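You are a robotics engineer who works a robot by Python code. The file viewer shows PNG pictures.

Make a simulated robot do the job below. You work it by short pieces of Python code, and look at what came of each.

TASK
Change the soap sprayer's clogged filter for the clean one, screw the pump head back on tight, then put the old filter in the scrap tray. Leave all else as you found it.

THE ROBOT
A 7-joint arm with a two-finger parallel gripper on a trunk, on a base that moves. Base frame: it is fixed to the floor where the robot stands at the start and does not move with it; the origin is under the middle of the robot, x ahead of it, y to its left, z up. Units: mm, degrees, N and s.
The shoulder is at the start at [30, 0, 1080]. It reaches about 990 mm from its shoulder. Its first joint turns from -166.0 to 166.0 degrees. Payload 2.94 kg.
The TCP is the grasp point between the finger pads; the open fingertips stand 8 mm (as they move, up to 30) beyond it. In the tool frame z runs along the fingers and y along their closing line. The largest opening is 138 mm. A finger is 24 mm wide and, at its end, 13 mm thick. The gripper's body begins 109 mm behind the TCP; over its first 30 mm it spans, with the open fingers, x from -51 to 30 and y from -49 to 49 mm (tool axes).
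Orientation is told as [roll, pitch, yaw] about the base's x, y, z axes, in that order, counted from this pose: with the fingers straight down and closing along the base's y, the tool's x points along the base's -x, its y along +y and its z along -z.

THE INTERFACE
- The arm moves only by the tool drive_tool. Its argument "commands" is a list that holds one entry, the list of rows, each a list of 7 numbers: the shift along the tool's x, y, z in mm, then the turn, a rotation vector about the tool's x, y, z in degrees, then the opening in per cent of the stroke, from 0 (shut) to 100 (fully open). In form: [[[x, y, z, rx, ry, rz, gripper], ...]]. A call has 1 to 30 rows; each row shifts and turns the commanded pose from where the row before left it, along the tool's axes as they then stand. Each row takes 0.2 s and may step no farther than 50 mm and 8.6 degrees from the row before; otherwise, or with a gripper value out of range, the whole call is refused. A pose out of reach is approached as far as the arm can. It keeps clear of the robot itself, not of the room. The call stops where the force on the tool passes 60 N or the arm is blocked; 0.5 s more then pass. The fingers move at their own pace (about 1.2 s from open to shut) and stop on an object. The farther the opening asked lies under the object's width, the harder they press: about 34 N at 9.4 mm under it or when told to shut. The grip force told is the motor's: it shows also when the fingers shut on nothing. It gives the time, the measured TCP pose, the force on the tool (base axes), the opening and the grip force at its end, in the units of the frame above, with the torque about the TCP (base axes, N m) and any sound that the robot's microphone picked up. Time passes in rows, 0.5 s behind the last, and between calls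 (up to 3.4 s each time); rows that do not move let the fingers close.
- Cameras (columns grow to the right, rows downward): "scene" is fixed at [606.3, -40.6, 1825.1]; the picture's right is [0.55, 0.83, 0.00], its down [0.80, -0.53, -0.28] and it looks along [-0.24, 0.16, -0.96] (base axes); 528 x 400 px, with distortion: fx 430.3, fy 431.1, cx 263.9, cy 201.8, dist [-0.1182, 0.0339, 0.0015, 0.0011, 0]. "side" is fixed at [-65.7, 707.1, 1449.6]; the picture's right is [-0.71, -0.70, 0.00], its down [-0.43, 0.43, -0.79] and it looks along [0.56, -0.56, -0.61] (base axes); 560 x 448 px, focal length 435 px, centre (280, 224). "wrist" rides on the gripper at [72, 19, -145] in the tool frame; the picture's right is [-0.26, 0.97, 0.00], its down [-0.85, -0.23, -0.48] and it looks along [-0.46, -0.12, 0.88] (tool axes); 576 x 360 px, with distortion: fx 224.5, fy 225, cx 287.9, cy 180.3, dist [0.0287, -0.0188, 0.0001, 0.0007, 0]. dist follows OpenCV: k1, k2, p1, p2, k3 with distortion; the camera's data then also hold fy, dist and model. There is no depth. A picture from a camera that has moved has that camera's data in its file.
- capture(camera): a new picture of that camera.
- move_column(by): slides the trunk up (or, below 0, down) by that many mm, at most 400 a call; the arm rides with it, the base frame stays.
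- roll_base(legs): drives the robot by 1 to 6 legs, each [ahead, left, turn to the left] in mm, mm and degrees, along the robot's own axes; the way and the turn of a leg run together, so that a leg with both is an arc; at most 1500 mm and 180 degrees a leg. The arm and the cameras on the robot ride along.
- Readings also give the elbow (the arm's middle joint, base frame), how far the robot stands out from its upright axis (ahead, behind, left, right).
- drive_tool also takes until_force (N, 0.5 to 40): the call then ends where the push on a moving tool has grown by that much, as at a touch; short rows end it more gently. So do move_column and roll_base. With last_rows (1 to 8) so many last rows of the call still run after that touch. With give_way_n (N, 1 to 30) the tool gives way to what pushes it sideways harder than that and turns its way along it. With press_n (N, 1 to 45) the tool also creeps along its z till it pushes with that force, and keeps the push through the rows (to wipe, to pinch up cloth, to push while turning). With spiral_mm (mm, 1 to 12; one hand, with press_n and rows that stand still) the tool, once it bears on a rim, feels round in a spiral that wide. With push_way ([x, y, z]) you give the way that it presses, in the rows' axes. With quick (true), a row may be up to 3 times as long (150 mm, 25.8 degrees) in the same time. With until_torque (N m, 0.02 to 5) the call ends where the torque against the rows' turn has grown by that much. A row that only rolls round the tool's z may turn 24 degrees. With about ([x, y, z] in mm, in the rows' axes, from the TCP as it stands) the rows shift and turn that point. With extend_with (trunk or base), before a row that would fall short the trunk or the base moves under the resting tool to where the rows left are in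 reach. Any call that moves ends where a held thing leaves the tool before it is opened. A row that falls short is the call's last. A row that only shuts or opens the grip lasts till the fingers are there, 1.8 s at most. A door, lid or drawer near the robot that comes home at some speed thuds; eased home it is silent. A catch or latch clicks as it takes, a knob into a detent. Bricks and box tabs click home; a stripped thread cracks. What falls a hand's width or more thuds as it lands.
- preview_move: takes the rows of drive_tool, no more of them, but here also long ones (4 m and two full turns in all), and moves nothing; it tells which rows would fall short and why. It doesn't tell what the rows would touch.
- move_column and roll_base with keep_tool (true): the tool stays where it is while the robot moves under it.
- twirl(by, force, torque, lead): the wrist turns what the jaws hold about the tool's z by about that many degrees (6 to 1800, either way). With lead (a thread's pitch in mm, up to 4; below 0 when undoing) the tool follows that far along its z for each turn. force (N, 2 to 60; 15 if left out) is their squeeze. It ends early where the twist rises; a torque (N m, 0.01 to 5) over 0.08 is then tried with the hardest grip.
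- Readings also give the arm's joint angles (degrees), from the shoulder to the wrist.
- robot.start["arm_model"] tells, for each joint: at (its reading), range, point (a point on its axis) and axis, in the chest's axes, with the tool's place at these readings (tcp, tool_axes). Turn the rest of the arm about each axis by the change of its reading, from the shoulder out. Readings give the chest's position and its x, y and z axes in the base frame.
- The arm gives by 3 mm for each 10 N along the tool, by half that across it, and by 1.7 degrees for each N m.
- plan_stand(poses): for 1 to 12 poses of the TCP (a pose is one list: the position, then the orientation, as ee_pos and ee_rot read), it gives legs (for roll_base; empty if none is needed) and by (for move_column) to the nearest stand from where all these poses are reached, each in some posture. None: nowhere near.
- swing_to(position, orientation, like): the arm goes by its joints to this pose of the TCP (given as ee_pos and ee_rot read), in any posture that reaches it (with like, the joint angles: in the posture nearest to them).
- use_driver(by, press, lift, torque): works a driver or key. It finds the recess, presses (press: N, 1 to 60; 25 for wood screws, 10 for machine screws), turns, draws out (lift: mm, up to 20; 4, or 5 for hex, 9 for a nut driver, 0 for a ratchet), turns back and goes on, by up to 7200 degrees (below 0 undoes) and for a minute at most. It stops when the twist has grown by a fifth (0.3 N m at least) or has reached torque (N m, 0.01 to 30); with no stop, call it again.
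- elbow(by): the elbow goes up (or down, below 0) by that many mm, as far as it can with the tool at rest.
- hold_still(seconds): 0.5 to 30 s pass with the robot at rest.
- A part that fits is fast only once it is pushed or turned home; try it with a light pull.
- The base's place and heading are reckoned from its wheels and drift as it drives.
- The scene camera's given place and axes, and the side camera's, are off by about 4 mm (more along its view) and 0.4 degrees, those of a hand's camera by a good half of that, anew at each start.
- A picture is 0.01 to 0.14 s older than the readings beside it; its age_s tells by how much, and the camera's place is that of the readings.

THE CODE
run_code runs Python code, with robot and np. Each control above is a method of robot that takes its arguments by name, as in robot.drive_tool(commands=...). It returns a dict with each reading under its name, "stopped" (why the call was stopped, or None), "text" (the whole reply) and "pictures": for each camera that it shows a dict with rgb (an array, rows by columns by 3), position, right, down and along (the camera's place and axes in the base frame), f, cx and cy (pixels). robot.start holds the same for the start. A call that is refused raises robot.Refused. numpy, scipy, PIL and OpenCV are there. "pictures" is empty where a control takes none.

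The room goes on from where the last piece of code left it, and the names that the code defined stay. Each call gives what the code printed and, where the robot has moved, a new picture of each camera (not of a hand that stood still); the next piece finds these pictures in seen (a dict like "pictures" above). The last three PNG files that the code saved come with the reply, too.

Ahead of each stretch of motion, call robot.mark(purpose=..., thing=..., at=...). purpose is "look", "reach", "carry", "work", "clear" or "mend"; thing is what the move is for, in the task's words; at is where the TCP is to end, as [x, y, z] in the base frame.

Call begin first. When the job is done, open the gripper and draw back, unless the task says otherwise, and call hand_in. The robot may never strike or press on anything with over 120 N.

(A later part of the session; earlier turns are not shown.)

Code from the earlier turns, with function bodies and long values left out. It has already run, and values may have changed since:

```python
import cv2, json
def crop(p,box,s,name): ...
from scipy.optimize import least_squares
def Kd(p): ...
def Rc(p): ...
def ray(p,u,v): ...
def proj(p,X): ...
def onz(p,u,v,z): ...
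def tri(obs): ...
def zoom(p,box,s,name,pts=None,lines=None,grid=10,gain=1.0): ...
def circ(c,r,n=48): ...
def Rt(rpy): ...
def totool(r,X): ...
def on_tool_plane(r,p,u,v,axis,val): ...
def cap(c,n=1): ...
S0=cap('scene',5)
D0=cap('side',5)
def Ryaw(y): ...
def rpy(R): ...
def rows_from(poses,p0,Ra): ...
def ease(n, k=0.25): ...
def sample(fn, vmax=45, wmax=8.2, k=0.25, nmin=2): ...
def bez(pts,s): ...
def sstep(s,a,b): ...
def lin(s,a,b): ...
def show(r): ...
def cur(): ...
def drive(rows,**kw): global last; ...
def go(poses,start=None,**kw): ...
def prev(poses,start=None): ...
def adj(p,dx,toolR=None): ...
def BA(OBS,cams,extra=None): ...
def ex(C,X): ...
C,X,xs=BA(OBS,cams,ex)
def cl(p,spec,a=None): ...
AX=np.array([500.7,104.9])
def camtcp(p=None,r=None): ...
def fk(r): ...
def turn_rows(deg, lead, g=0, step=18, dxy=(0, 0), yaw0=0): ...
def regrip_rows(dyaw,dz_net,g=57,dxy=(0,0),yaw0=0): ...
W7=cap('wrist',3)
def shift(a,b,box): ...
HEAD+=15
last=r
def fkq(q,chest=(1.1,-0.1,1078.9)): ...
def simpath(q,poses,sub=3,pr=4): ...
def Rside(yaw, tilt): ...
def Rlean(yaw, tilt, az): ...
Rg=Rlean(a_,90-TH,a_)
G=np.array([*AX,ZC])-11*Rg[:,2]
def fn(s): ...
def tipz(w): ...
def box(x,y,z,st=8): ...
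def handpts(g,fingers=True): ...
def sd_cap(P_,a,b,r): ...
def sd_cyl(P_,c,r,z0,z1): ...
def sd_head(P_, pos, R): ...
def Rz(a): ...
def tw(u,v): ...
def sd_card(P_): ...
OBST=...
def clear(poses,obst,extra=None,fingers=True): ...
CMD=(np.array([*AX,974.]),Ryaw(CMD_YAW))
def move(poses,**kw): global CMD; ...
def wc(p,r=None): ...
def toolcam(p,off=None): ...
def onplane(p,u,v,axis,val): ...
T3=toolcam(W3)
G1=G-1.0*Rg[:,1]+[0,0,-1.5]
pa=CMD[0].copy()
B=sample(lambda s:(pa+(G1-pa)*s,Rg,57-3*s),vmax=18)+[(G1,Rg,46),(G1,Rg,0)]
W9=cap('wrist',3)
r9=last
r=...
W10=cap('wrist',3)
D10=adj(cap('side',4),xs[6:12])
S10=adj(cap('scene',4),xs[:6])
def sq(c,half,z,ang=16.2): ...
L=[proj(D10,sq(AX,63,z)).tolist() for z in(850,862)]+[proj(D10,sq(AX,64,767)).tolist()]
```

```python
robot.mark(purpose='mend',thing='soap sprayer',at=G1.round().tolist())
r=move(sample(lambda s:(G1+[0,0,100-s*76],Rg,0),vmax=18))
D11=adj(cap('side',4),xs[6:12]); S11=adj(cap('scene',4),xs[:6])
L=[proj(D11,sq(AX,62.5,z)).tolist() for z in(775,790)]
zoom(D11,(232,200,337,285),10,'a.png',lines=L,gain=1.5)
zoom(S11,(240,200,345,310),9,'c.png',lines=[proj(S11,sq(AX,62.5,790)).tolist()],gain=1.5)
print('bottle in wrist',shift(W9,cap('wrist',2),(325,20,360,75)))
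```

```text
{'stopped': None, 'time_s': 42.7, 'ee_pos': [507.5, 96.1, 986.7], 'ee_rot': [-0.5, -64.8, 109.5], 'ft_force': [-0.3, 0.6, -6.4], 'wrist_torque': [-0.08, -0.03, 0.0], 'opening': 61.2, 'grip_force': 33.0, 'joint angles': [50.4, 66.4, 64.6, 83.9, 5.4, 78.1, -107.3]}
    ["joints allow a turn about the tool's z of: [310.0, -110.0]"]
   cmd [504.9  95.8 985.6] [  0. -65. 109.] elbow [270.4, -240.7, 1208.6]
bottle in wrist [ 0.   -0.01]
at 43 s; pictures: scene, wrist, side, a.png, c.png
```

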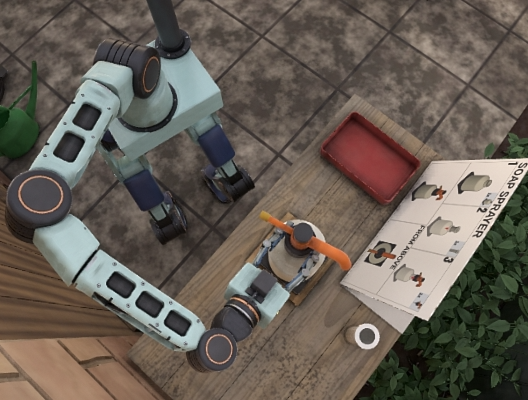

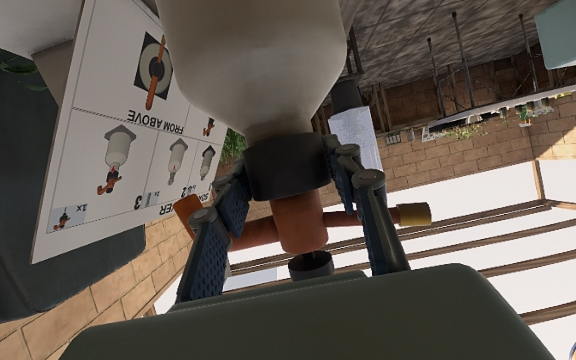

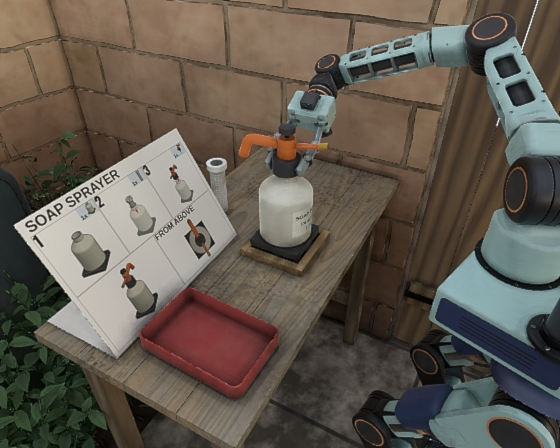

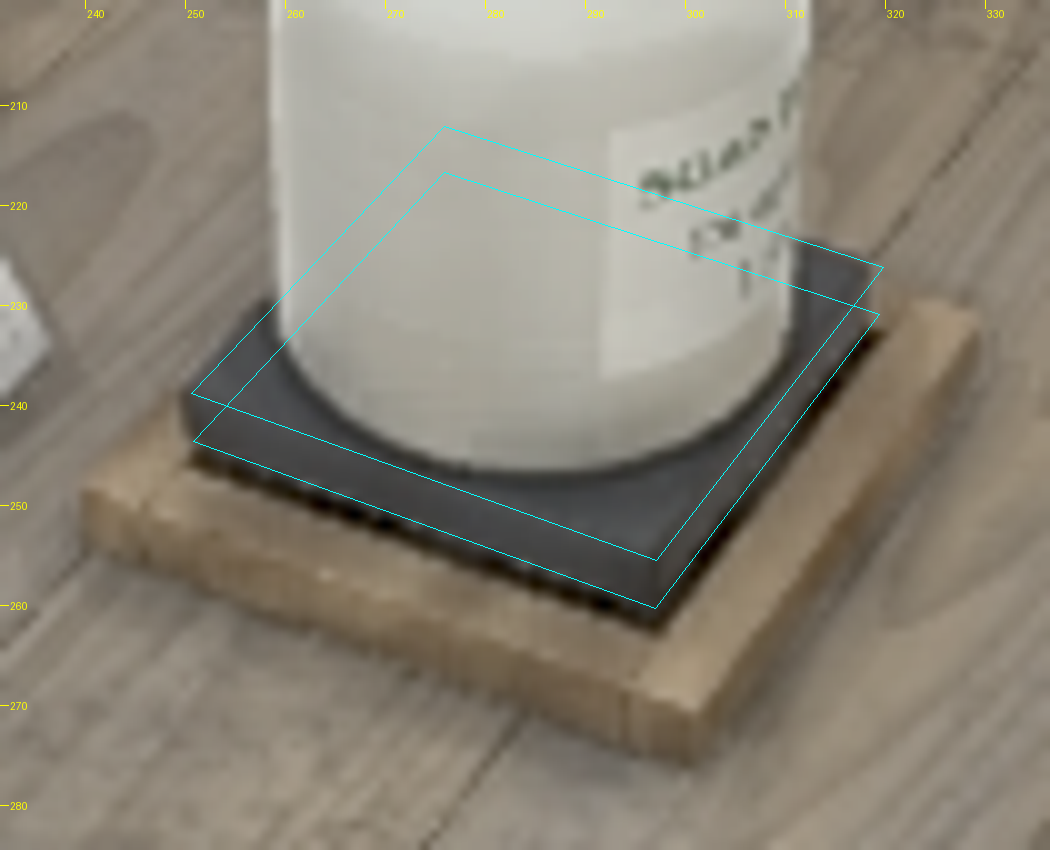

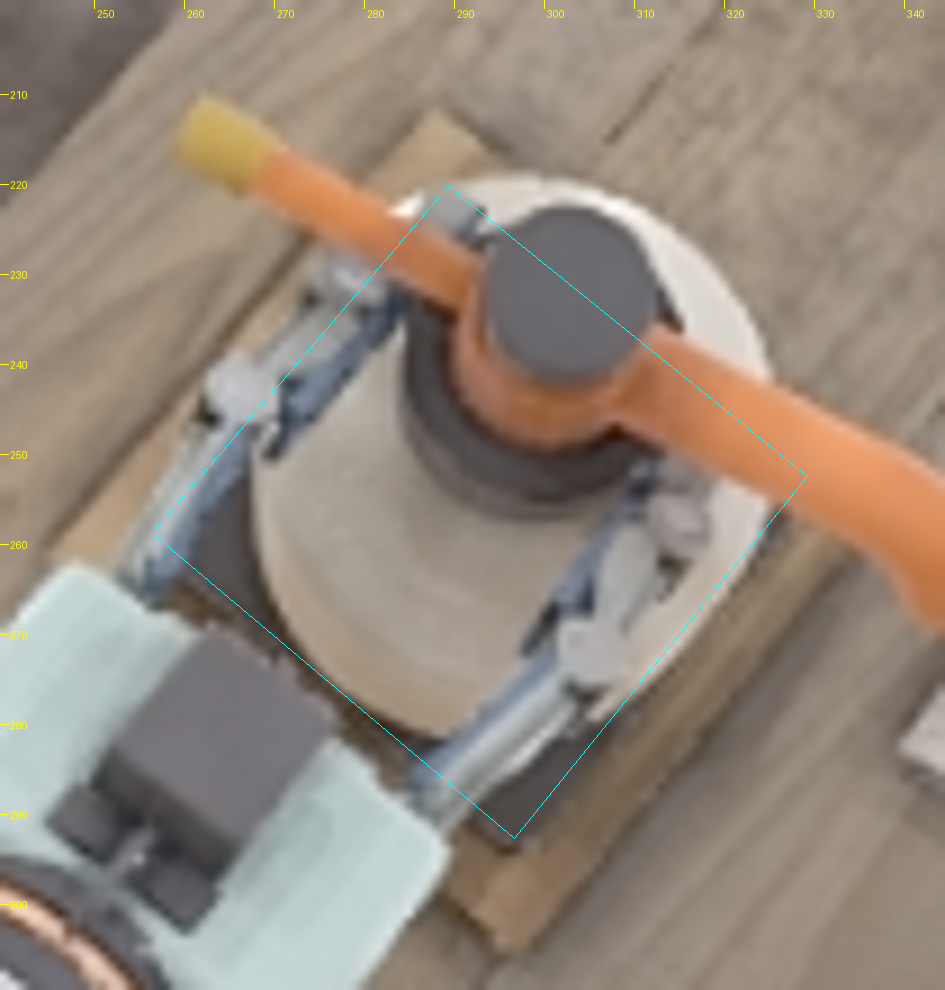

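```python
def shift2(a,b,box,t0):
    from scipy.ndimage import map_coordinates,gaussian_filter
    g=lambda p:gaussian_filter(cv2.cvtColor(p['rgb'],cv2.COLOR_RGB2GRAY).astype(np.float64),.7)
    A,B=g(a),g(b); x0,y0,x1,y1=box; yy,xx=np.mgrid[y0:y1,x0:x1]
    f=lambda t:(map_coordinates(B,[yy+t[1],xx+t[0]],order=3)*t[2]+t[3]-A[y0:y1,x0:x1]).ravel()
    return least_squares(f,[*t0,1,0],x_scale=[1,1,.1,10]).x[:2].round(2)
lab=np.array([*(AX+61*np.array([np.cos(np.radians(160)),np.sin(np.radians(160))])),800])
print('side label',shift2(D0,D11,(290,222,308,247),(0,-8)), 'pure lift',(proj(D11,lab+[0,0,23])-proj(D11,lab)).round(2))
G2=G1+[-2.5,-0.2,0]
r=move([(G2+[0,0,23],Rg,0)]+[(G2+[0,0,z],Rg,0) for z in (21,18,14,10,6,3,1,0)],until_force=4)
D12=cap('side',3); print('label',shift2(D0,D12,(290,222,308,247),(0,0)))
```

```text
side label [-1.29 -8.12] pure lift [[ 0.26 -7.68]]
{'stopped': "stopped in row 5: the force on the tool changed by as much as was asked; the commanded pose now lies on the row's line, as far along as the tool got", 'time_s': 44.1, 'ee_pos': [505.4, 94.6, 981.7], 'ee_rot': [-0.3, -64.6, 109.2], 'ft_force': [0.2, -0.2, -3.8], 'wrist_torque': [-0.16, 0.05, 0.03], 'opening': 61.2, 'grip_force': 32.2, 'joint angles': [50.8, 66.5, 64.4, 84.5, 5.1, 77.7, -107.6]}
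    ["joints allow a turn about the tool's z of: [320.0, -110.0]", "stopped in row 5: the force on the tool changed by as much as was asked; the commanded pose now lies on the row's line, as far along as the tool got"]
   cmd [504.9  95.8 985.6] [  0. -65. 109.] elbow [268.8, -240.4, 1211.2]
label [ 2.53 -1.03]
at 44 s; pictures: scene, wrist, side
```

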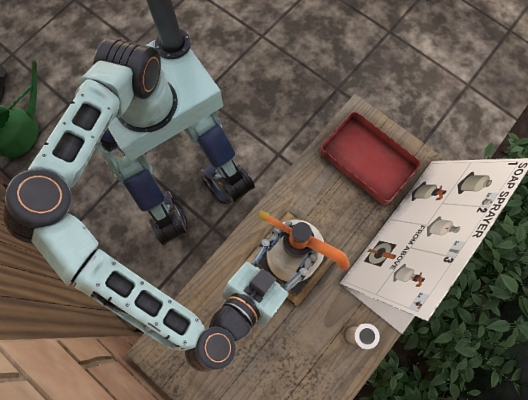

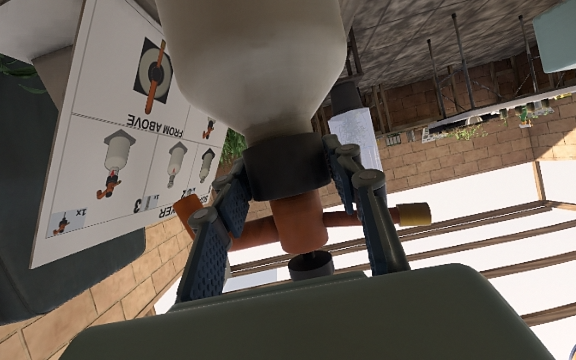

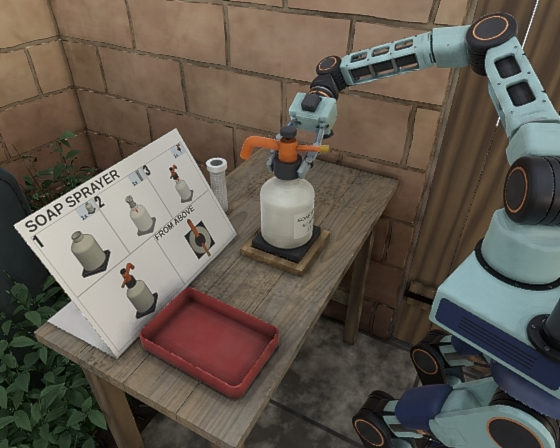

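```python
D12=adj(cap('side',8),xs[6:12]); S12=adj(cap('scene',8),xs[:6]); W12=cap('wrist',3)
print('side label',shift2(D0,D12,(290,222,308,247),(0,-6)), 'pure lift',(proj(D11,lab+[0,0,17])-proj(D11,lab)).round(2))
print('left edge',shift2(D0,D12,(256,215,266,232),(0,0)),'right edge',shift2(D0,D12,(308,203,318,216),(0,0)),'bottom',shift2(D0,D12,(262,240,300,257),(0,-6)))
print('in wrist',shift(W9,W12,(325,20,360,75)))
a=np.hstack([D0['rgb'][215:280,235:335],D12['rgb'][215:280,235:335]])
zoom(a,(0,0,200,65),7,'a.png',gain=1.6,grid=0)
a=np.hstack([S0['rgb'][205:310,240:345],S12['rgb'][205:310,240:345]])
zoom(a,(0,0,210,105),7,'b.png',gain=1.6,grid=0)
zoom(D12,(232,200,337,285),10,'c.png',lines=[proj(D11,sq(AX,62.5,z)).tolist() for z in(767,783)],gain=1.6)
for r_,w_ in((r9,W9),(last,W12)): print(r_['ee_pos'],r_['ee_rot'],w_['position'],w_['along'],w_['right'],fk(r_)[0].round(1),rpy(fk(r_)[1]).round(2))
```

```text
side label [ 0.75 -6.74] pure lift [[ 0.19 -5.66]]
left edge [ 0.53 -1.49] right edge [ 0.57 -0.47] bottom [ 0.16 -5.67]
in wrist [-0.07 -0.15]
[504.5, 96.8, 964.1] [0.0, -65.0, 109.2] [538.6 -63.4 961.8] [-0.2069  0.9774  0.0419] [-0.9483 -0.2109  0.2369] [505.6  95.9 963.2] [ 5.0000e-02 -6.4870e+01  1.0914e+02]
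[505.4, 94.6, 981.7] [-0.3, -64.6, 109.2] [538.7 -64.6 982.2] [-0.2066  0.9776  0.0399] [-0.9488 -0.2102  0.2359] [505.7  94.2 982.1] [ -0.21 -64.7  109.2 ]
at 44 s; pictures: a.png, b.png, c.png
```

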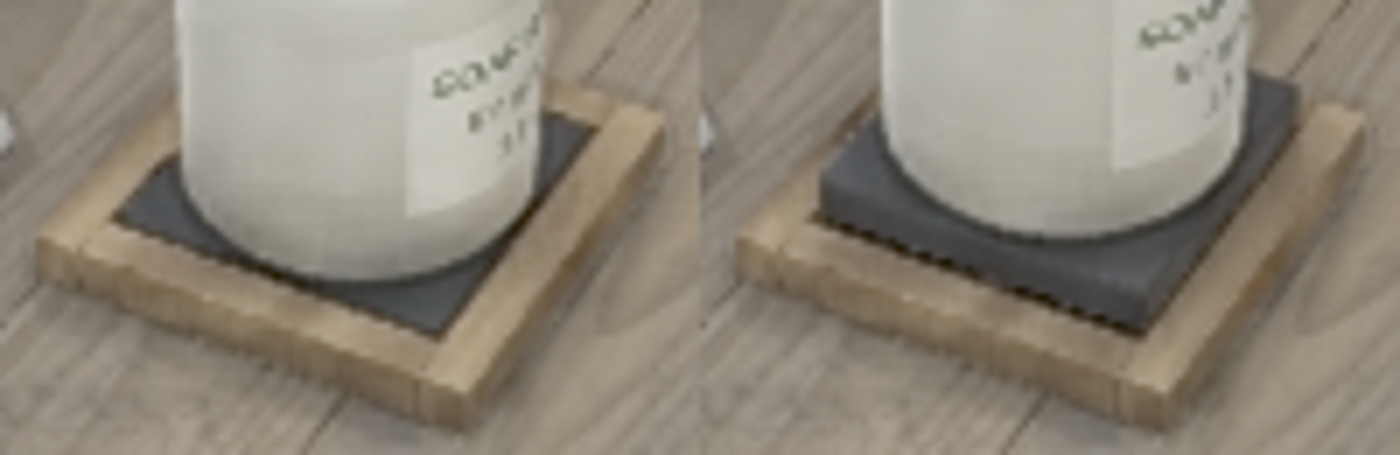

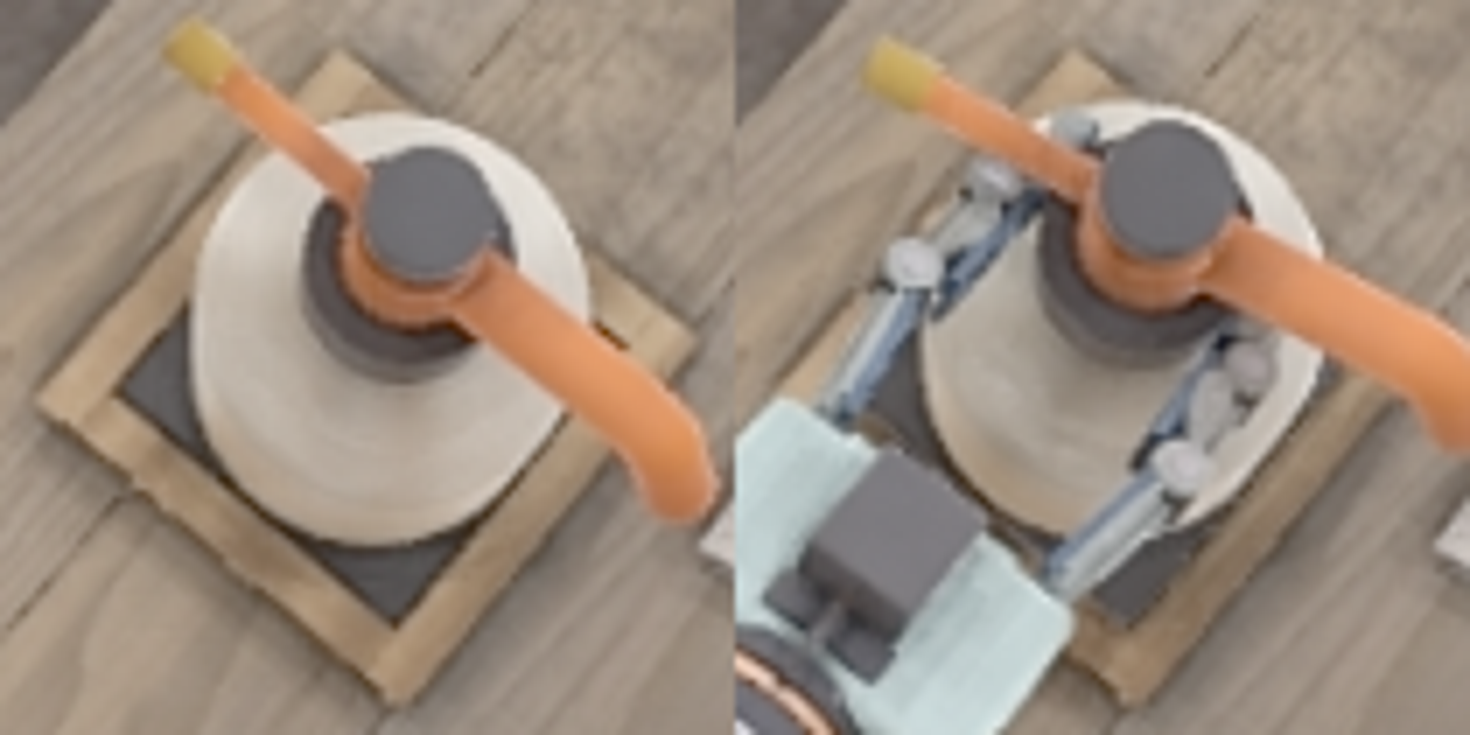

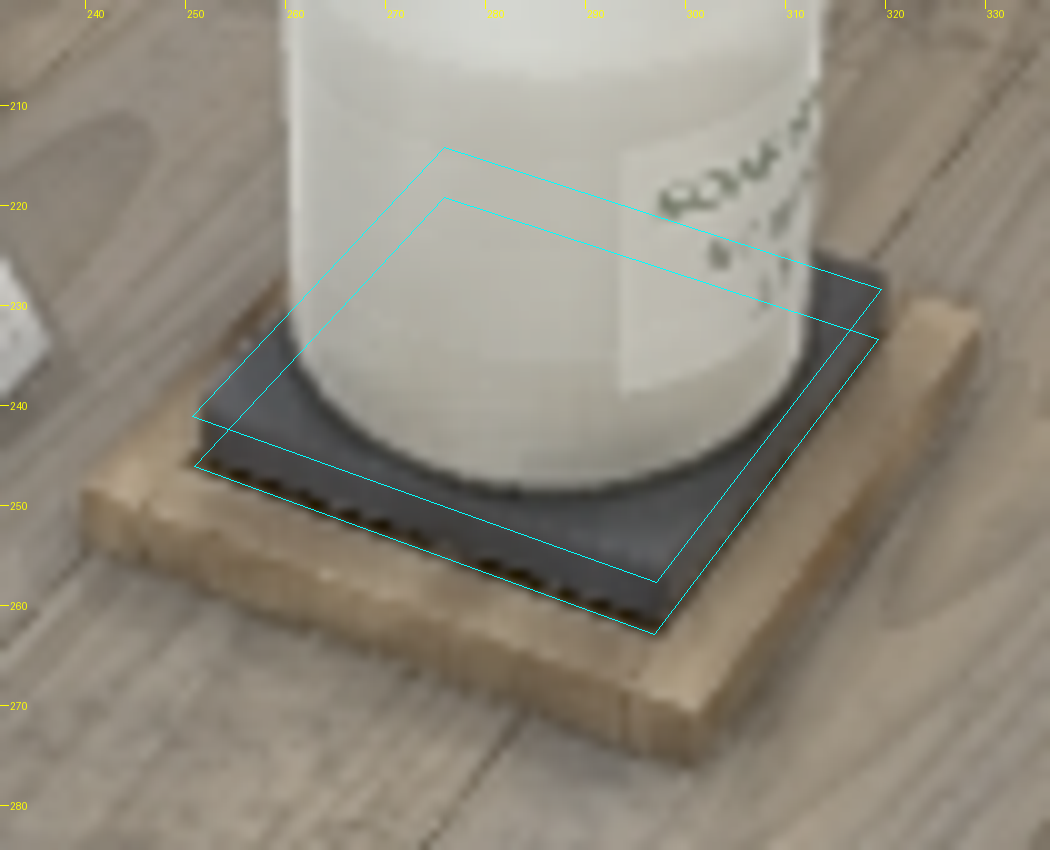

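```python
CMD=(G2+[0,0,19],Rg)
G3=G2+[-0.1,1.8,0]
r=move([(G2+[0,0.7,19.8],Rg,0),(G3+[0,0,19.8],Rg,0)]+[(G3+[0,0,z],Rg,0) for z in (18,15,11,7,4,2,0.8)],until_force=5)
D13=cap('side',3); print('label',shift2(D0,D13,(290,222,308,247),(0,0)))
```

```text
{'stopped': None, 'time_s': 46.4, 'ee_pos': [503.3, 97.6, 963.9], 'ee_rot': [-0.5, -64.8, 109.4], 'ft_force': [0.1, -0.1, -5.3], 'wrist_torque': [-0.04, -0.01, 0.02], 'opening': 61.2, 'grip_force': 32.9, 'joint angles': [50.3, 68.1, 63.4, 84.9, 4.4, 76.4, -108.8]}
    ["joints allow a turn about the tool's z of: [320.0, -100.0]"]
   cmd [502.3  97.4 962.4] [  0. -65. 109.] elbow [271.6, -242.3, 1200.0]
label [-0.18  0.03]
at 46 s; pictures: scene, wrist, side
```

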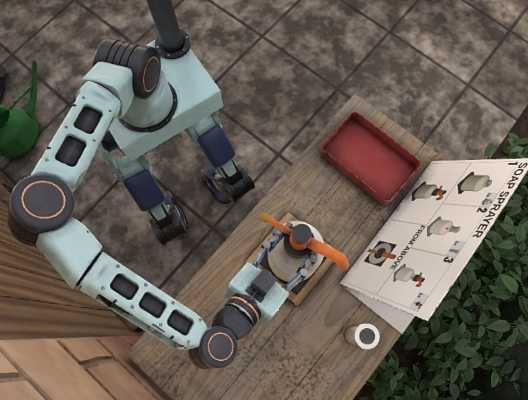

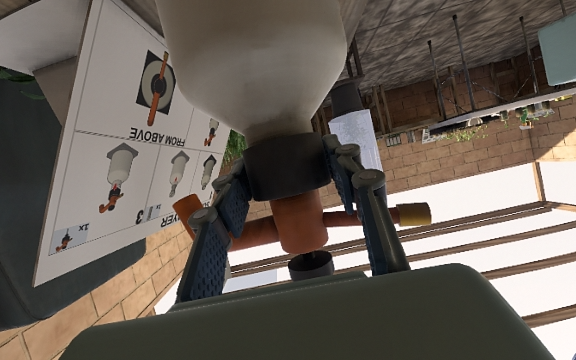

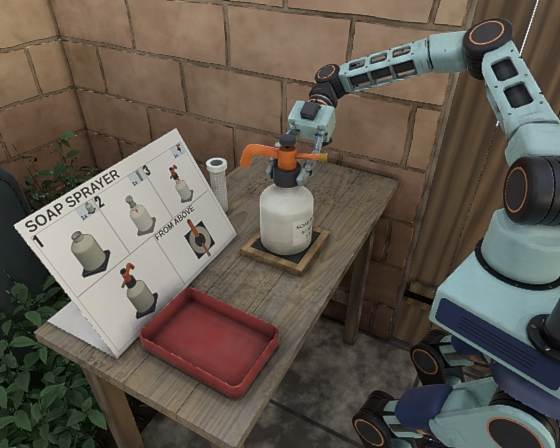

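```python
def orbit(pose,deg,dz=0,c=None):
    p,R=pose[:2]; c=np.array([*(AXC if c is None else c),0]); Z=Rz(deg); return (c+Z@(p-c)+[0,0,dz],Z@R,0)
# collar axis as seen from the commanded pose
AXC=(CMD[0]+11*Rg[:,2])[:2]; print(AXC)
for d in (22,28,34,40):
    print(d); prev([orbit(CMD,d*s,4*d*s/360) for s in np.linspace(0,1,8)[1:]],start=CMD)
simpath(last['joint angles'],[orbit(CMD,d) for d in range(5,41,5)],pr=1)
clear([orbit(CMD,d)[:2]+(44,) for d in range(0,41,5)],OBST)
```

```text
[499.04551858 106.82556815]
22
every row is in reach
28
every row is in reach
34
every row is in reach
40
would fall short: row 7 (row 7: joint 6 at its end (1 is at the shoulder); short by 1.0 mm and 6.0 degrees; no clear posture reaches the last pose from here; it does with the base 100.0 mm ahead and 0.0 to the left; it does with the tool turned by [5.0, -3.0, -14.0] degrees about the base axes; with extend_with the robot looks for a place from which the rows are in reach)
0 [503.  98. 962.] [  47.   70.   63.   80.    3.   82. -110.] elbow [ 287. -231. 1190.] wrist [ 603. -127. 1077.]
1 [504.  98. 962.] [  44.   71.   63.   75.    1.   88. -111.] elbow [ 302. -216. 1181.] wrist [ 623. -118. 1077.]
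2 [505.  99. 962.] [  40.   73.   62.   70.   -1.   93. -112.] elbow [ 317. -201. 1172.] wrist [ 643. -106. 1077.]
3 [505.  99. 962.] [  36.   74.   62.   65.   -2.   99. -113.] elbow [ 332. -183. 1163.] wrist [ 661.  -93. 1077.]
4 [506. 100. 962.] [  32.   75.   62.   59.   -4.  105. -115.] elbow [ 345. -163. 1154.] wrist [ 677.  -78. 1077.]
5 [507. 100. 962.] [  28.   77.   62.   54.   -6.  110. -117.] elbow [ 357. -142. 1145.] wrist [ 693.  -61. 1077.]
6 [507. 101. 962.] [  24.   78.   61.   48.   -7.  116. -119.] elbow [ 368. -119. 1136.] wrist [ 707.  -44. 1077.]
7 [508. 102. 962.] [  20.   80.   61.   41.   -9.  122. -122.] elbow [ 377.  -93. 1126.] wrist [ 719.  -25. 1077.]
clear {'bottle': (15.0, 8), 'neck': (3.7, 0), 'card': (143.7, 8), 'clean': (111.1, 8), 'table': (182.0, 8), 'wall': (122.5, 1)}
at 46 s; pictures: scene, wrist, side
```

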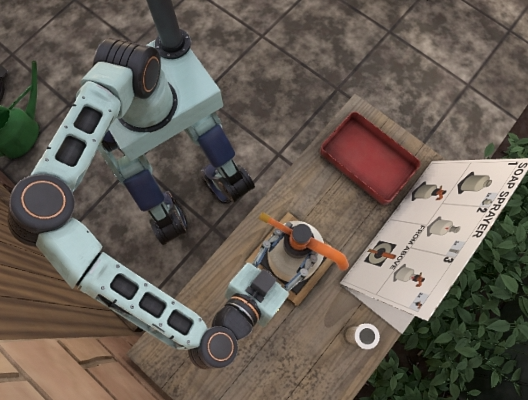

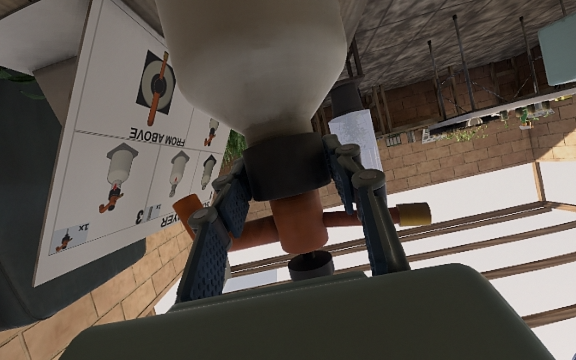

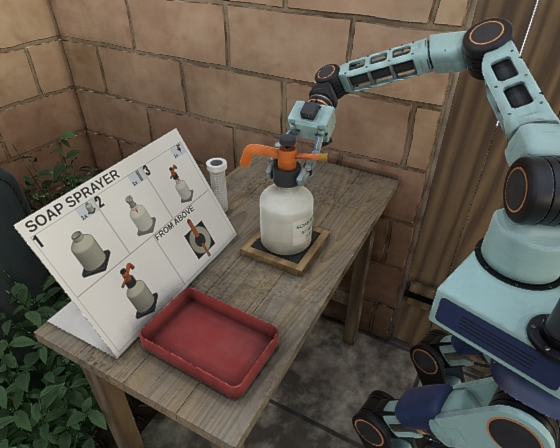

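```python
robot.mark(purpose='work',thing='pump head',at=[507,100,965])
c0=CMD
r=move([orbit(c0,30*s,2.3*s) for s in ease(8)],until_torque=0.6); HEAD+=30
D14=cap('side',4); print('label',shift2(D0,D14,(290,222,308,247),(0,0)))
W14=cap('wrist',3); print('bottle in wrist',shift2(W9,W14,(300,70,340,125),(0,0)))
zoom(W14,(170,40,410,300),4.5,'a.png',gain=1.5)
```

```text
{'stopped': None, 'time_s': 48.4, 'ee_pos': [508.2, 99.8, 966.5], 'ee_rot': [0.3, -64.6, 139.0], 'ft_force': [-0.7, -0.9, -6.1], 'wrist_torque': [-0.27, 0.01, -0.01], 'opening': 61.2, 'grip_force': 32.7, 'joint angles': [28.0, 76.4, 61.5, 53.0, -5.4, 110.8, -116.7]}
    ["joints allow a turn about the tool's z of: [310.0, -70.0]"]
   cmd [506.6 100.3 964.7] [  0. -65. 139.] elbow [354.9, -141.0, 1149.7]
label [ 0.24 -0.77]
bottle in wrist [-2.44  4.48]
at 48 s; pictures: scene, wrist, side, a.png
```

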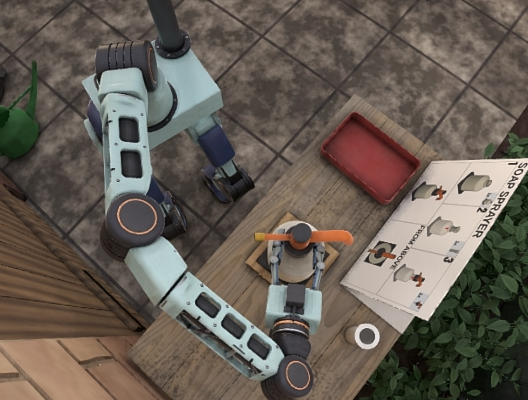

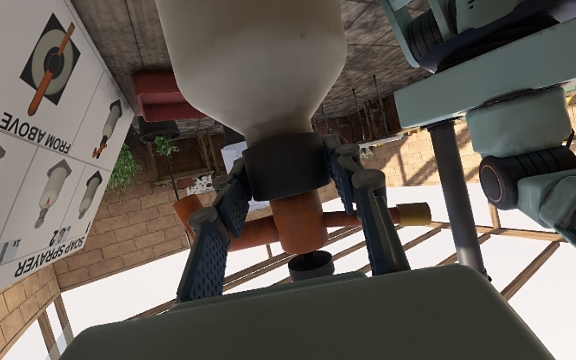

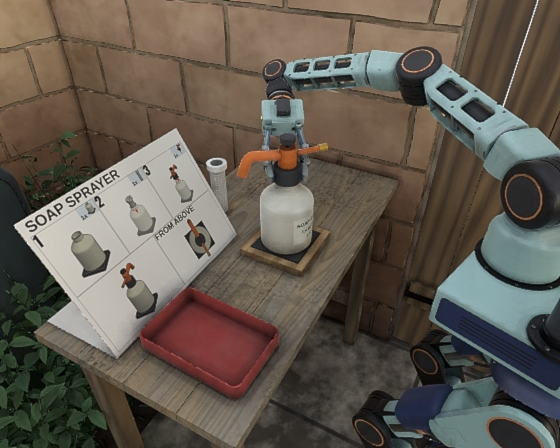

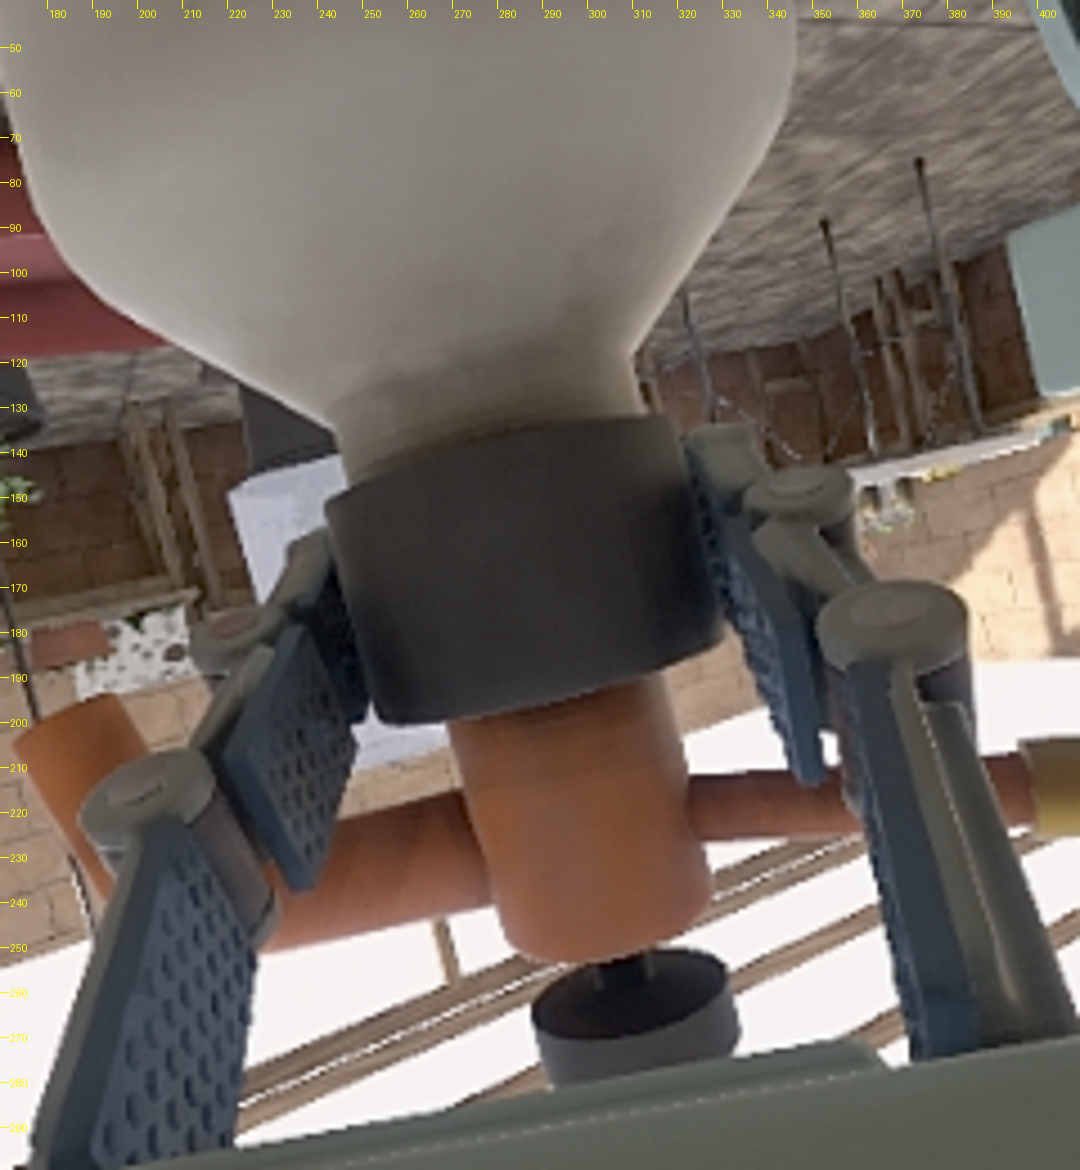

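```python
pA,RA=CMD[0]+[0,0,-3.8],CMD[1]
azA=139.
top=np.array([*AX,1064.]); out=pA-52*RA[:,2]
def fnA(s):
    return (bez([out,out-35*RA[:,2]+[0,0,25],top+[25,-22,45],top],s),Rlean(139-75*sstep(s,.15,1.15),65*(1-lin(s,0.05,1)),azA),57)
A1=[(pA+[0,0,1.5],RA,0),(pA,RA,0),(pA,RA,56),(pA-10*RA[:,2],RA,56),(pA-30*RA[:,2],RA,56),(out,RA,57)]+sample(fnA,k=0,vmax=35)
yend=139-75*sstep(1,.15,1.15)
ob=dict(OBST); ob['head']=lambda P_:sd_head(P_,np.array([*AX,958.5]),Rz(57.6))
clear([fnA(s) for s in np.linspace(0,1,60)],ob)
YG=-146
rest=(yend-YG)-(16+8.5+6+3+1); n=int(np.ceil(rest/23)); y=yend; A2=[]
for i in range(n): y-=rest/n; A2.append((top,Ryaw(y),57))
for z,dy in((1064,16),(1050,8.5),(1022,6),(994,3),(978,1),(972.6,0)):
    y-=dy; A2.append((np.array([*AX,z]),Ryaw(y),57))
print(len(A1),len(A2),y)
clear(A2,ob); clear(A1[2:6],ob)
simpath(last['joint angles'],A1+A2,pr=3)
```

```text
clear {'bottle': (37.7, 0), 'neck': (25.1, 0), 'card': (148.3, 0), 'clean': (127.1, 0), 'table': (202.4, 0), 'wall': (110.8, 3), 'head': (17.9, 33)}
19 14 -146.0
clear {'bottle': (22.8, 13), 'neck': (13.6, 12), 'card': (194.5, 13), 'clean': (184.3, 13), 'table': (197.8, 13), 'wall': (369.3, 7), 'head': (7.8, 12)}
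clear {'bottle': (14.5, 0), 'neck': (12.6, 1), 'card': (143.7, 0), 'clean': (127.1, 3), 'table': (180.5, 0), 'wall': (114.2, 3), 'head': (8.6, 1)}
0 [507. 100. 962.] [  28.   77.   61.   54.   -5.  110. -117.] elbow [ 357. -142. 1146.] wrist [ 693.  -61. 1077.]
3 [513.  94. 965.] [  27.   77.   61.   50.   -5.  112. -117.] elbow [ 360. -136. 1142.] wrist [ 699.  -67. 1080.]
6 [ 549.   64. 1002.] [  21.   77.   59.   31.   -8.  123. -119.] elbow [ 373.  -98. 1145.] wrist [ 724.  -89. 1142.]
9 [ 545.   67. 1043.] [  26.   59.   56.   51.  -11.  109. -107.] elbow [ 331. -113. 1246.] wrist [ 677.  -48. 1251.]
12 [ 533.   77. 1067.] [ 27.  46.  52.  64. -11.  98. -87.] elbow [ 288.  -99. 1314.] wrist [ 626.   -4. 1309.]
15 [ 518.   90. 1077.] [ 25.  34.  48.  76. -11.  88. -67.] elbow [ 239.  -70. 1366.] wrist [ 571.   44. 1340.]
18 [ 501.  105. 1064.] [ 21.  21.  43.  91. -15.  73. -44.] elbow [ 184.  -33. 1405.] wrist [ 501.  105. 1336.]
21 [ 501.  105. 1064.] [ 11.  19.  30.  91. -10.  72.  20.] elbow [ 177.  -12. 1409.] wrist [ 501.  105. 1336.]
24 [ 501.  105. 1064.] [ 3. 18. 19. 91. -6. 72. 84.] elbow [ 172.    4. 1412.] wrist [ 501.  105. 1336.]
27 [ 501.  105. 1064.] [ -5.  17.  10.  91.  -3.  72. 143.] elbow [ 169.   17. 1413.] wrist [ 501.  105. 1336.]
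30 [501. 105. 994.] [ -9.  21.   5.  98.  -2.  61. 159.] elbow [ 187.   26. 1404.] wrist [ 501.  105. 1266.]
32 [501. 105. 973.] [-10.  22.   3. 100.  -1.  58. 160.] elbow [ 194.   30. 1400.] wrist [ 501.  105. 1245.]
at 48 s; pictures: none, as the robot has not moved
```

```python
cA=np.array([*AXC,pA[2]+11*RA[2,2]])
def fnA(s):
    az=139-27*sstep(s,-.1,.6)+27*sstep(0,-.1,.6)
    return (bez([pA,pA-75*Rlean(128,62,128)[:,2],pA-85*Rlean(120,55,120)[:,2]+[0,0,20],top+[18,-25,50],top],s),Rlean(az-55*sstep(s,.35,1.2),65*(1-lin(s,0.0,1)),az),56+s)
A1=[(pA+[0,0,1.5],RA,0),(pA,RA,0),(pA,RA,56)]+[fnA(0.02)]+sample(lambda s:fnA(0.02+.98*s),k=0,vmax=30)
yend=rpy(A1[-1][1])[2]
clear([fnA(s) for s in np.linspace(0,1,80)],ob)
rest=(yend-YG)-(16+8.5+6+3+1); n=int(np.ceil(rest/23)); y=yend; A2=[]
for i in range(n): y-=rest/n; A2.append((top,Ryaw(y),57))
for z,dy in((1064,16),(1050,8.4),(1022,6.1),(994,3),(978,1),(972.6,0)):
    y-=dy; A2.append((np.array([*AX,z]),Ryaw(y),57))
print(len(A1),len(A2),y,yend)
simpath(last['joint angles'],A1,pr=2)
prev(A1+A2[::2],start=CMD)
```

```text
clear {'bottle': (14.5, 0), 'neck': (10.8, 7), 'card': (143.7, 0), 'clean': (129.8, 0), 'table': (180.5, 0), 'wall': (127.6, 17), 'head': (-1.1, 31)}
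16 14 -145.99999999999997 66.19764188423763
0 [507. 100. 962.] [  28.   77.   61.   54.   -5.  110. -117.] elbow [ 357. -142. 1146.] wrist [ 693.  -61. 1077.]
2 [507. 100. 961.] [  28.   77.   61.   54.   -5.  110. -117.] elbow [ 357. -141. 1145.] wrist [ 693.  -61. 1076.]
4 [523.  79. 978.] [  32.   71.   61.   57.   -7.  105. -116.] elbow [ 341. -156. 1181.] wrist [ 681.  -85. 1126.]
6 [ 534.   61. 1008.] [  38.   60.   61.   67.   -8.   93. -110.] elbow [ 299. -175. 1247.] wrist [ 640.  -99. 1201.]
8 [ 533.   59. 1038.] [ 41.  48.  60.  76.  -8.  85. -99.] elbow [ 259. -161. 1309.] wrist [ 597.  -76. 1265.]
10 [ 526.   68. 1062.] [ 39.  38.  57.  80.  -8.  82. -84.] elbow [ 233. -126. 1351.] wrist [ 570.  -32. 1311.]
12 [ 517.   81. 1076.] [ 34.  30.  53.  83. -10.  80. -68.] elbow [ 212.  -89. 1379.] wrist [ 544.   19. 1340.]
14 [ 507.   97. 1075.] [ 27.  24.  49.  88. -13.  76. -50.] elbow [ 193.  -54. 1398.] wrist [ 516.   74. 1346.]
15 [ 501.  105. 1064.] [ 23.  22.  46.  91. -17.  74. -40.] elbow [ 187.  -38. 1403.] wrist [ 501.  105. 1336.]
every row is in reach
at 48 s; pictures: scene, wrist, side
```

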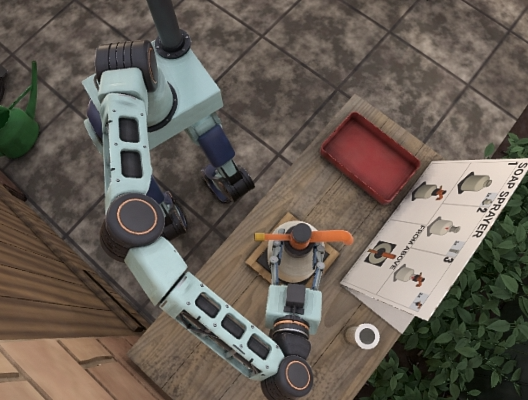

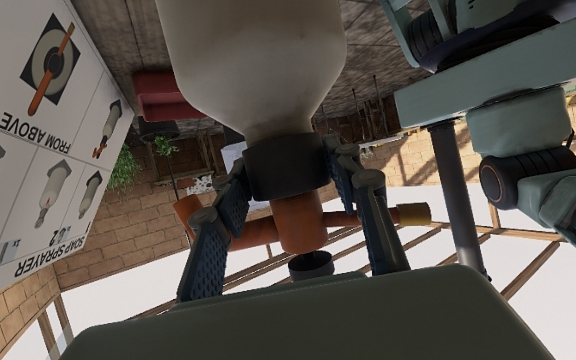

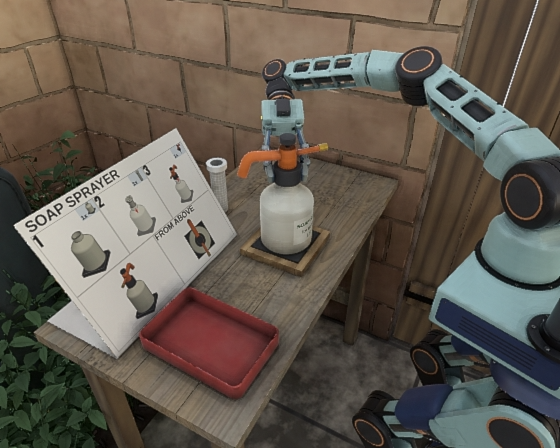

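```python
def fnA(s):
    az=139-16*sstep(s,-.1,.6)+16*sstep(0,-.1,.6)
    return (bez([pA,pA-95*Rlean(134,66,134)[:,2],pA-115*Rlean(134,60,134)[:,2]+[0,0,25],top+[30,-25,50],top],s),Rlean(az-60*sstep(s,.4,1.2),65*(1-lin(s,0.0,1)**.8),az),56+s)
A1=[(pA+[0,0,1.5],RA,0),(pA,RA,0),(pA,RA,56)]+[fnA(0.015)]+sample(lambda s:fnA(0.015+.985*s),k=0,vmax=32)
yend=rpy(A1[-1][1])[2]
clear([fnA(s) for s in np.linspace(0,1,80)],ob)
rest=(yend-YG)-(16+8.5+6+3+1); n=int(np.ceil(rest/23)); y=yend; A2=[]
for i in range(n): y-=rest/n; A2.append((top,Ryaw(y),57))
for z,dy in((1064,16),(1050,8.4),(1022,6.1),(994,3),(978,1),(972.6,0)):
    y-=dy; A2.append((np.array([*AX,z]),Ryaw(y),57))
print(len(A1),len(A2),y,yend)
simpath(last['joint angles'],A1,pr=2)
pv=prev(A1+A2[::2],start=CMD)
def mind(poses,f,fingers=True): return min(f(handpts(g,fingers)@R.T+p).min() for p,R,g in poses)
ok=mind([fnA(s) for s in np.linspace(0,1,80)],ob['head'])>7.5 and 'every row' in pv['text']
print(ok)
if ok and len(A1+A2)<=30:
    robot.mark(purpose='reach',thing='pump head',at=[501,105,973])
    r=move(A1+A2)
```

```text
clear {'bottle': (14.5, 0), 'neck': (12.2, 5), 'card': (143.7, 0), 'clean': (129.8, 0), 'table': (180.5, 0), 'wall': (137.2, 15), 'head': (8.2, 5)}
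16 15 -145.99999999999997 73.2612973760933
0 [507. 100. 962.] [  28.   77.   61.   54.   -5.  110. -117.] elbow [ 357. -142. 1146.] wrist [ 693.  -61. 1077.]
2 [507. 100. 961.] [  28.   77.   61.   54.   -5.  110. -117.] elbow [ 357. -141. 1145.] wrist [ 693.  -61. 1076.]
4 [527.  79. 976.] [  29.   71.   60.   54.   -9.  108. -117.] elbow [ 348. -143. 1179.] wrist [ 689.  -73. 1132.]
6 [ 551.   54. 1010.] [  32.   61.   59.   58.  -13.  100. -114.] elbow [ 321. -147. 1238.] wrist [ 666.  -80. 1217.]
8 [ 553.   53. 1047.] [  34.   49.   58.   67.  -14.   92. -105.] elbow [ 283. -135. 1300.] wrist [ 624.  -49. 1289.]
10 [ 542.   65. 1070.] [ 33.  40.  56.  73. -15.  87. -90.] elbow [ 253. -109. 1343.] wrist [ 589.   -5. 1328.]
12 [ 527.   81. 1079.] [ 30.  32.  52.  79. -14.  83. -74.] elbow [ 226.  -81. 1373.] wrist [ 556.   38. 1346.]
14 [ 510.   97. 1075.] [ 26.  25.  49.  87. -15.  78. -56.] elbow [ 199.  -53. 1395.] wrist [ 520.   81. 1346.]
15 [ 501.  105. 1064.] [ 23.  22.  47.  91. -17.  74. -47.] elbow [ 187.  -40. 1403.] wrist [ 501.  105. 1336.]
every row is in reach
True
at 48 s; pictures: scene, wrist, side
```

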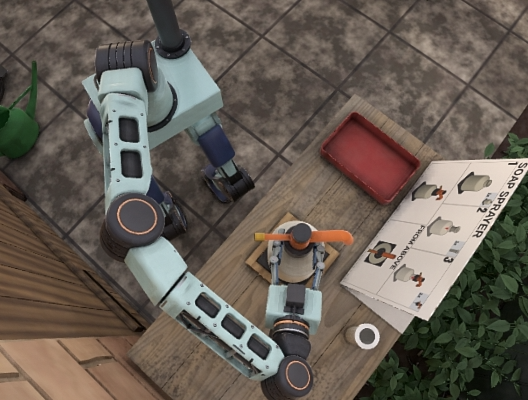

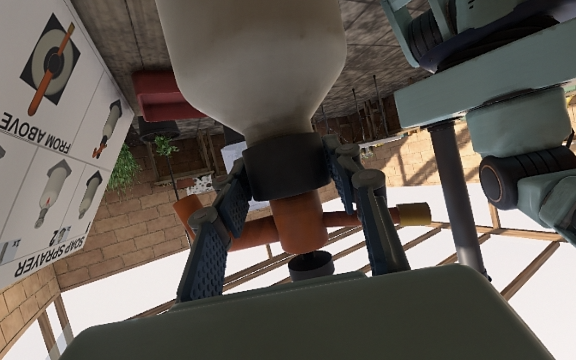

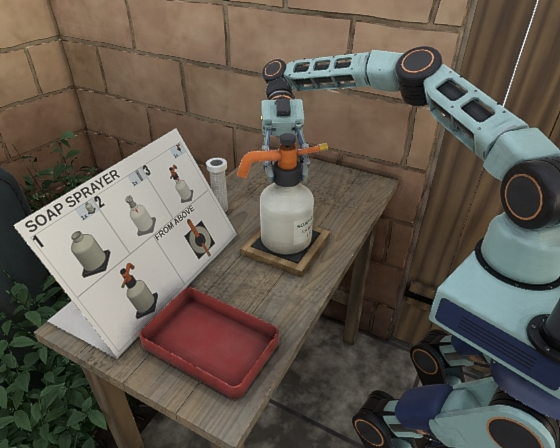

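```python
r=move(A1[:2])
robot.mark(purpose='reach',thing='pump head',at=[501,105,973])
r=move(A1[2:]+A2)
W15=cap('wrist',3); print(camtcp(W15))
D15=cap('side',3); print('label',shift2(D0,D15,(290,222,308,247),(0,0)))
kn=lambda z:proj(T3,circ([3.4,2.0,z],17.5))
zoom(W15,(180,90,420,320),5,'a.png',gain=1.4)
zoom(W7,(180,90,420,320),5,'b.png',gain=1.4)
```

```text
{'stopped': None, 'time_s': 49.0, 'ee_pos': [508.4, 99.0, 965.0], 'ee_rot': [-0.5, -64.9, 139.4], 'ft_force': [1.2, -1.8, -0.8], 'wrist_torque': [-0.15, 0.13, 0.0], 'opening': 61.2, 'grip_force': 32.3, 'joint angles': [27.9, 76.8, 61.5, 52.6, -5.4, 110.8, -117.1]}
    ["joints allow a turn about the tool's z of: [310.0, -70.0]"]
   cmd [506.6 100.3 960.9] [  0. -65. 139.] elbow [358.6, -137.7, 1142.1]
{'stopped': None, 'time_s': 56.2, 'ee_pos': [502.7, 104.3, 975.2], 'ee_rot': [0.3, -0.1, -145.8], 'ft_force': [-0.1, 0.5, 0.3], 'wrist_torque': [0.0, -0.04, 0.04], 'opening': 77.0, 'grip_force': 0.1, 'joint angles': [-5.1, 22.3, 9.5, 99.2, -4.6, 58.8, 162.1]}
    ["joints allow a turn about the tool's z of: [10.0, -360.0]"]
   cmd [500.7 104.9 972.6] [   0.    0. -146.] elbow [196.0, 18.6, 1396.5]
[502.11030887 103.82709492 978.42769082]
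label [-0.6   0.18]
at 56 s; pictures: scene, wrist, side, a.png, b.png
```

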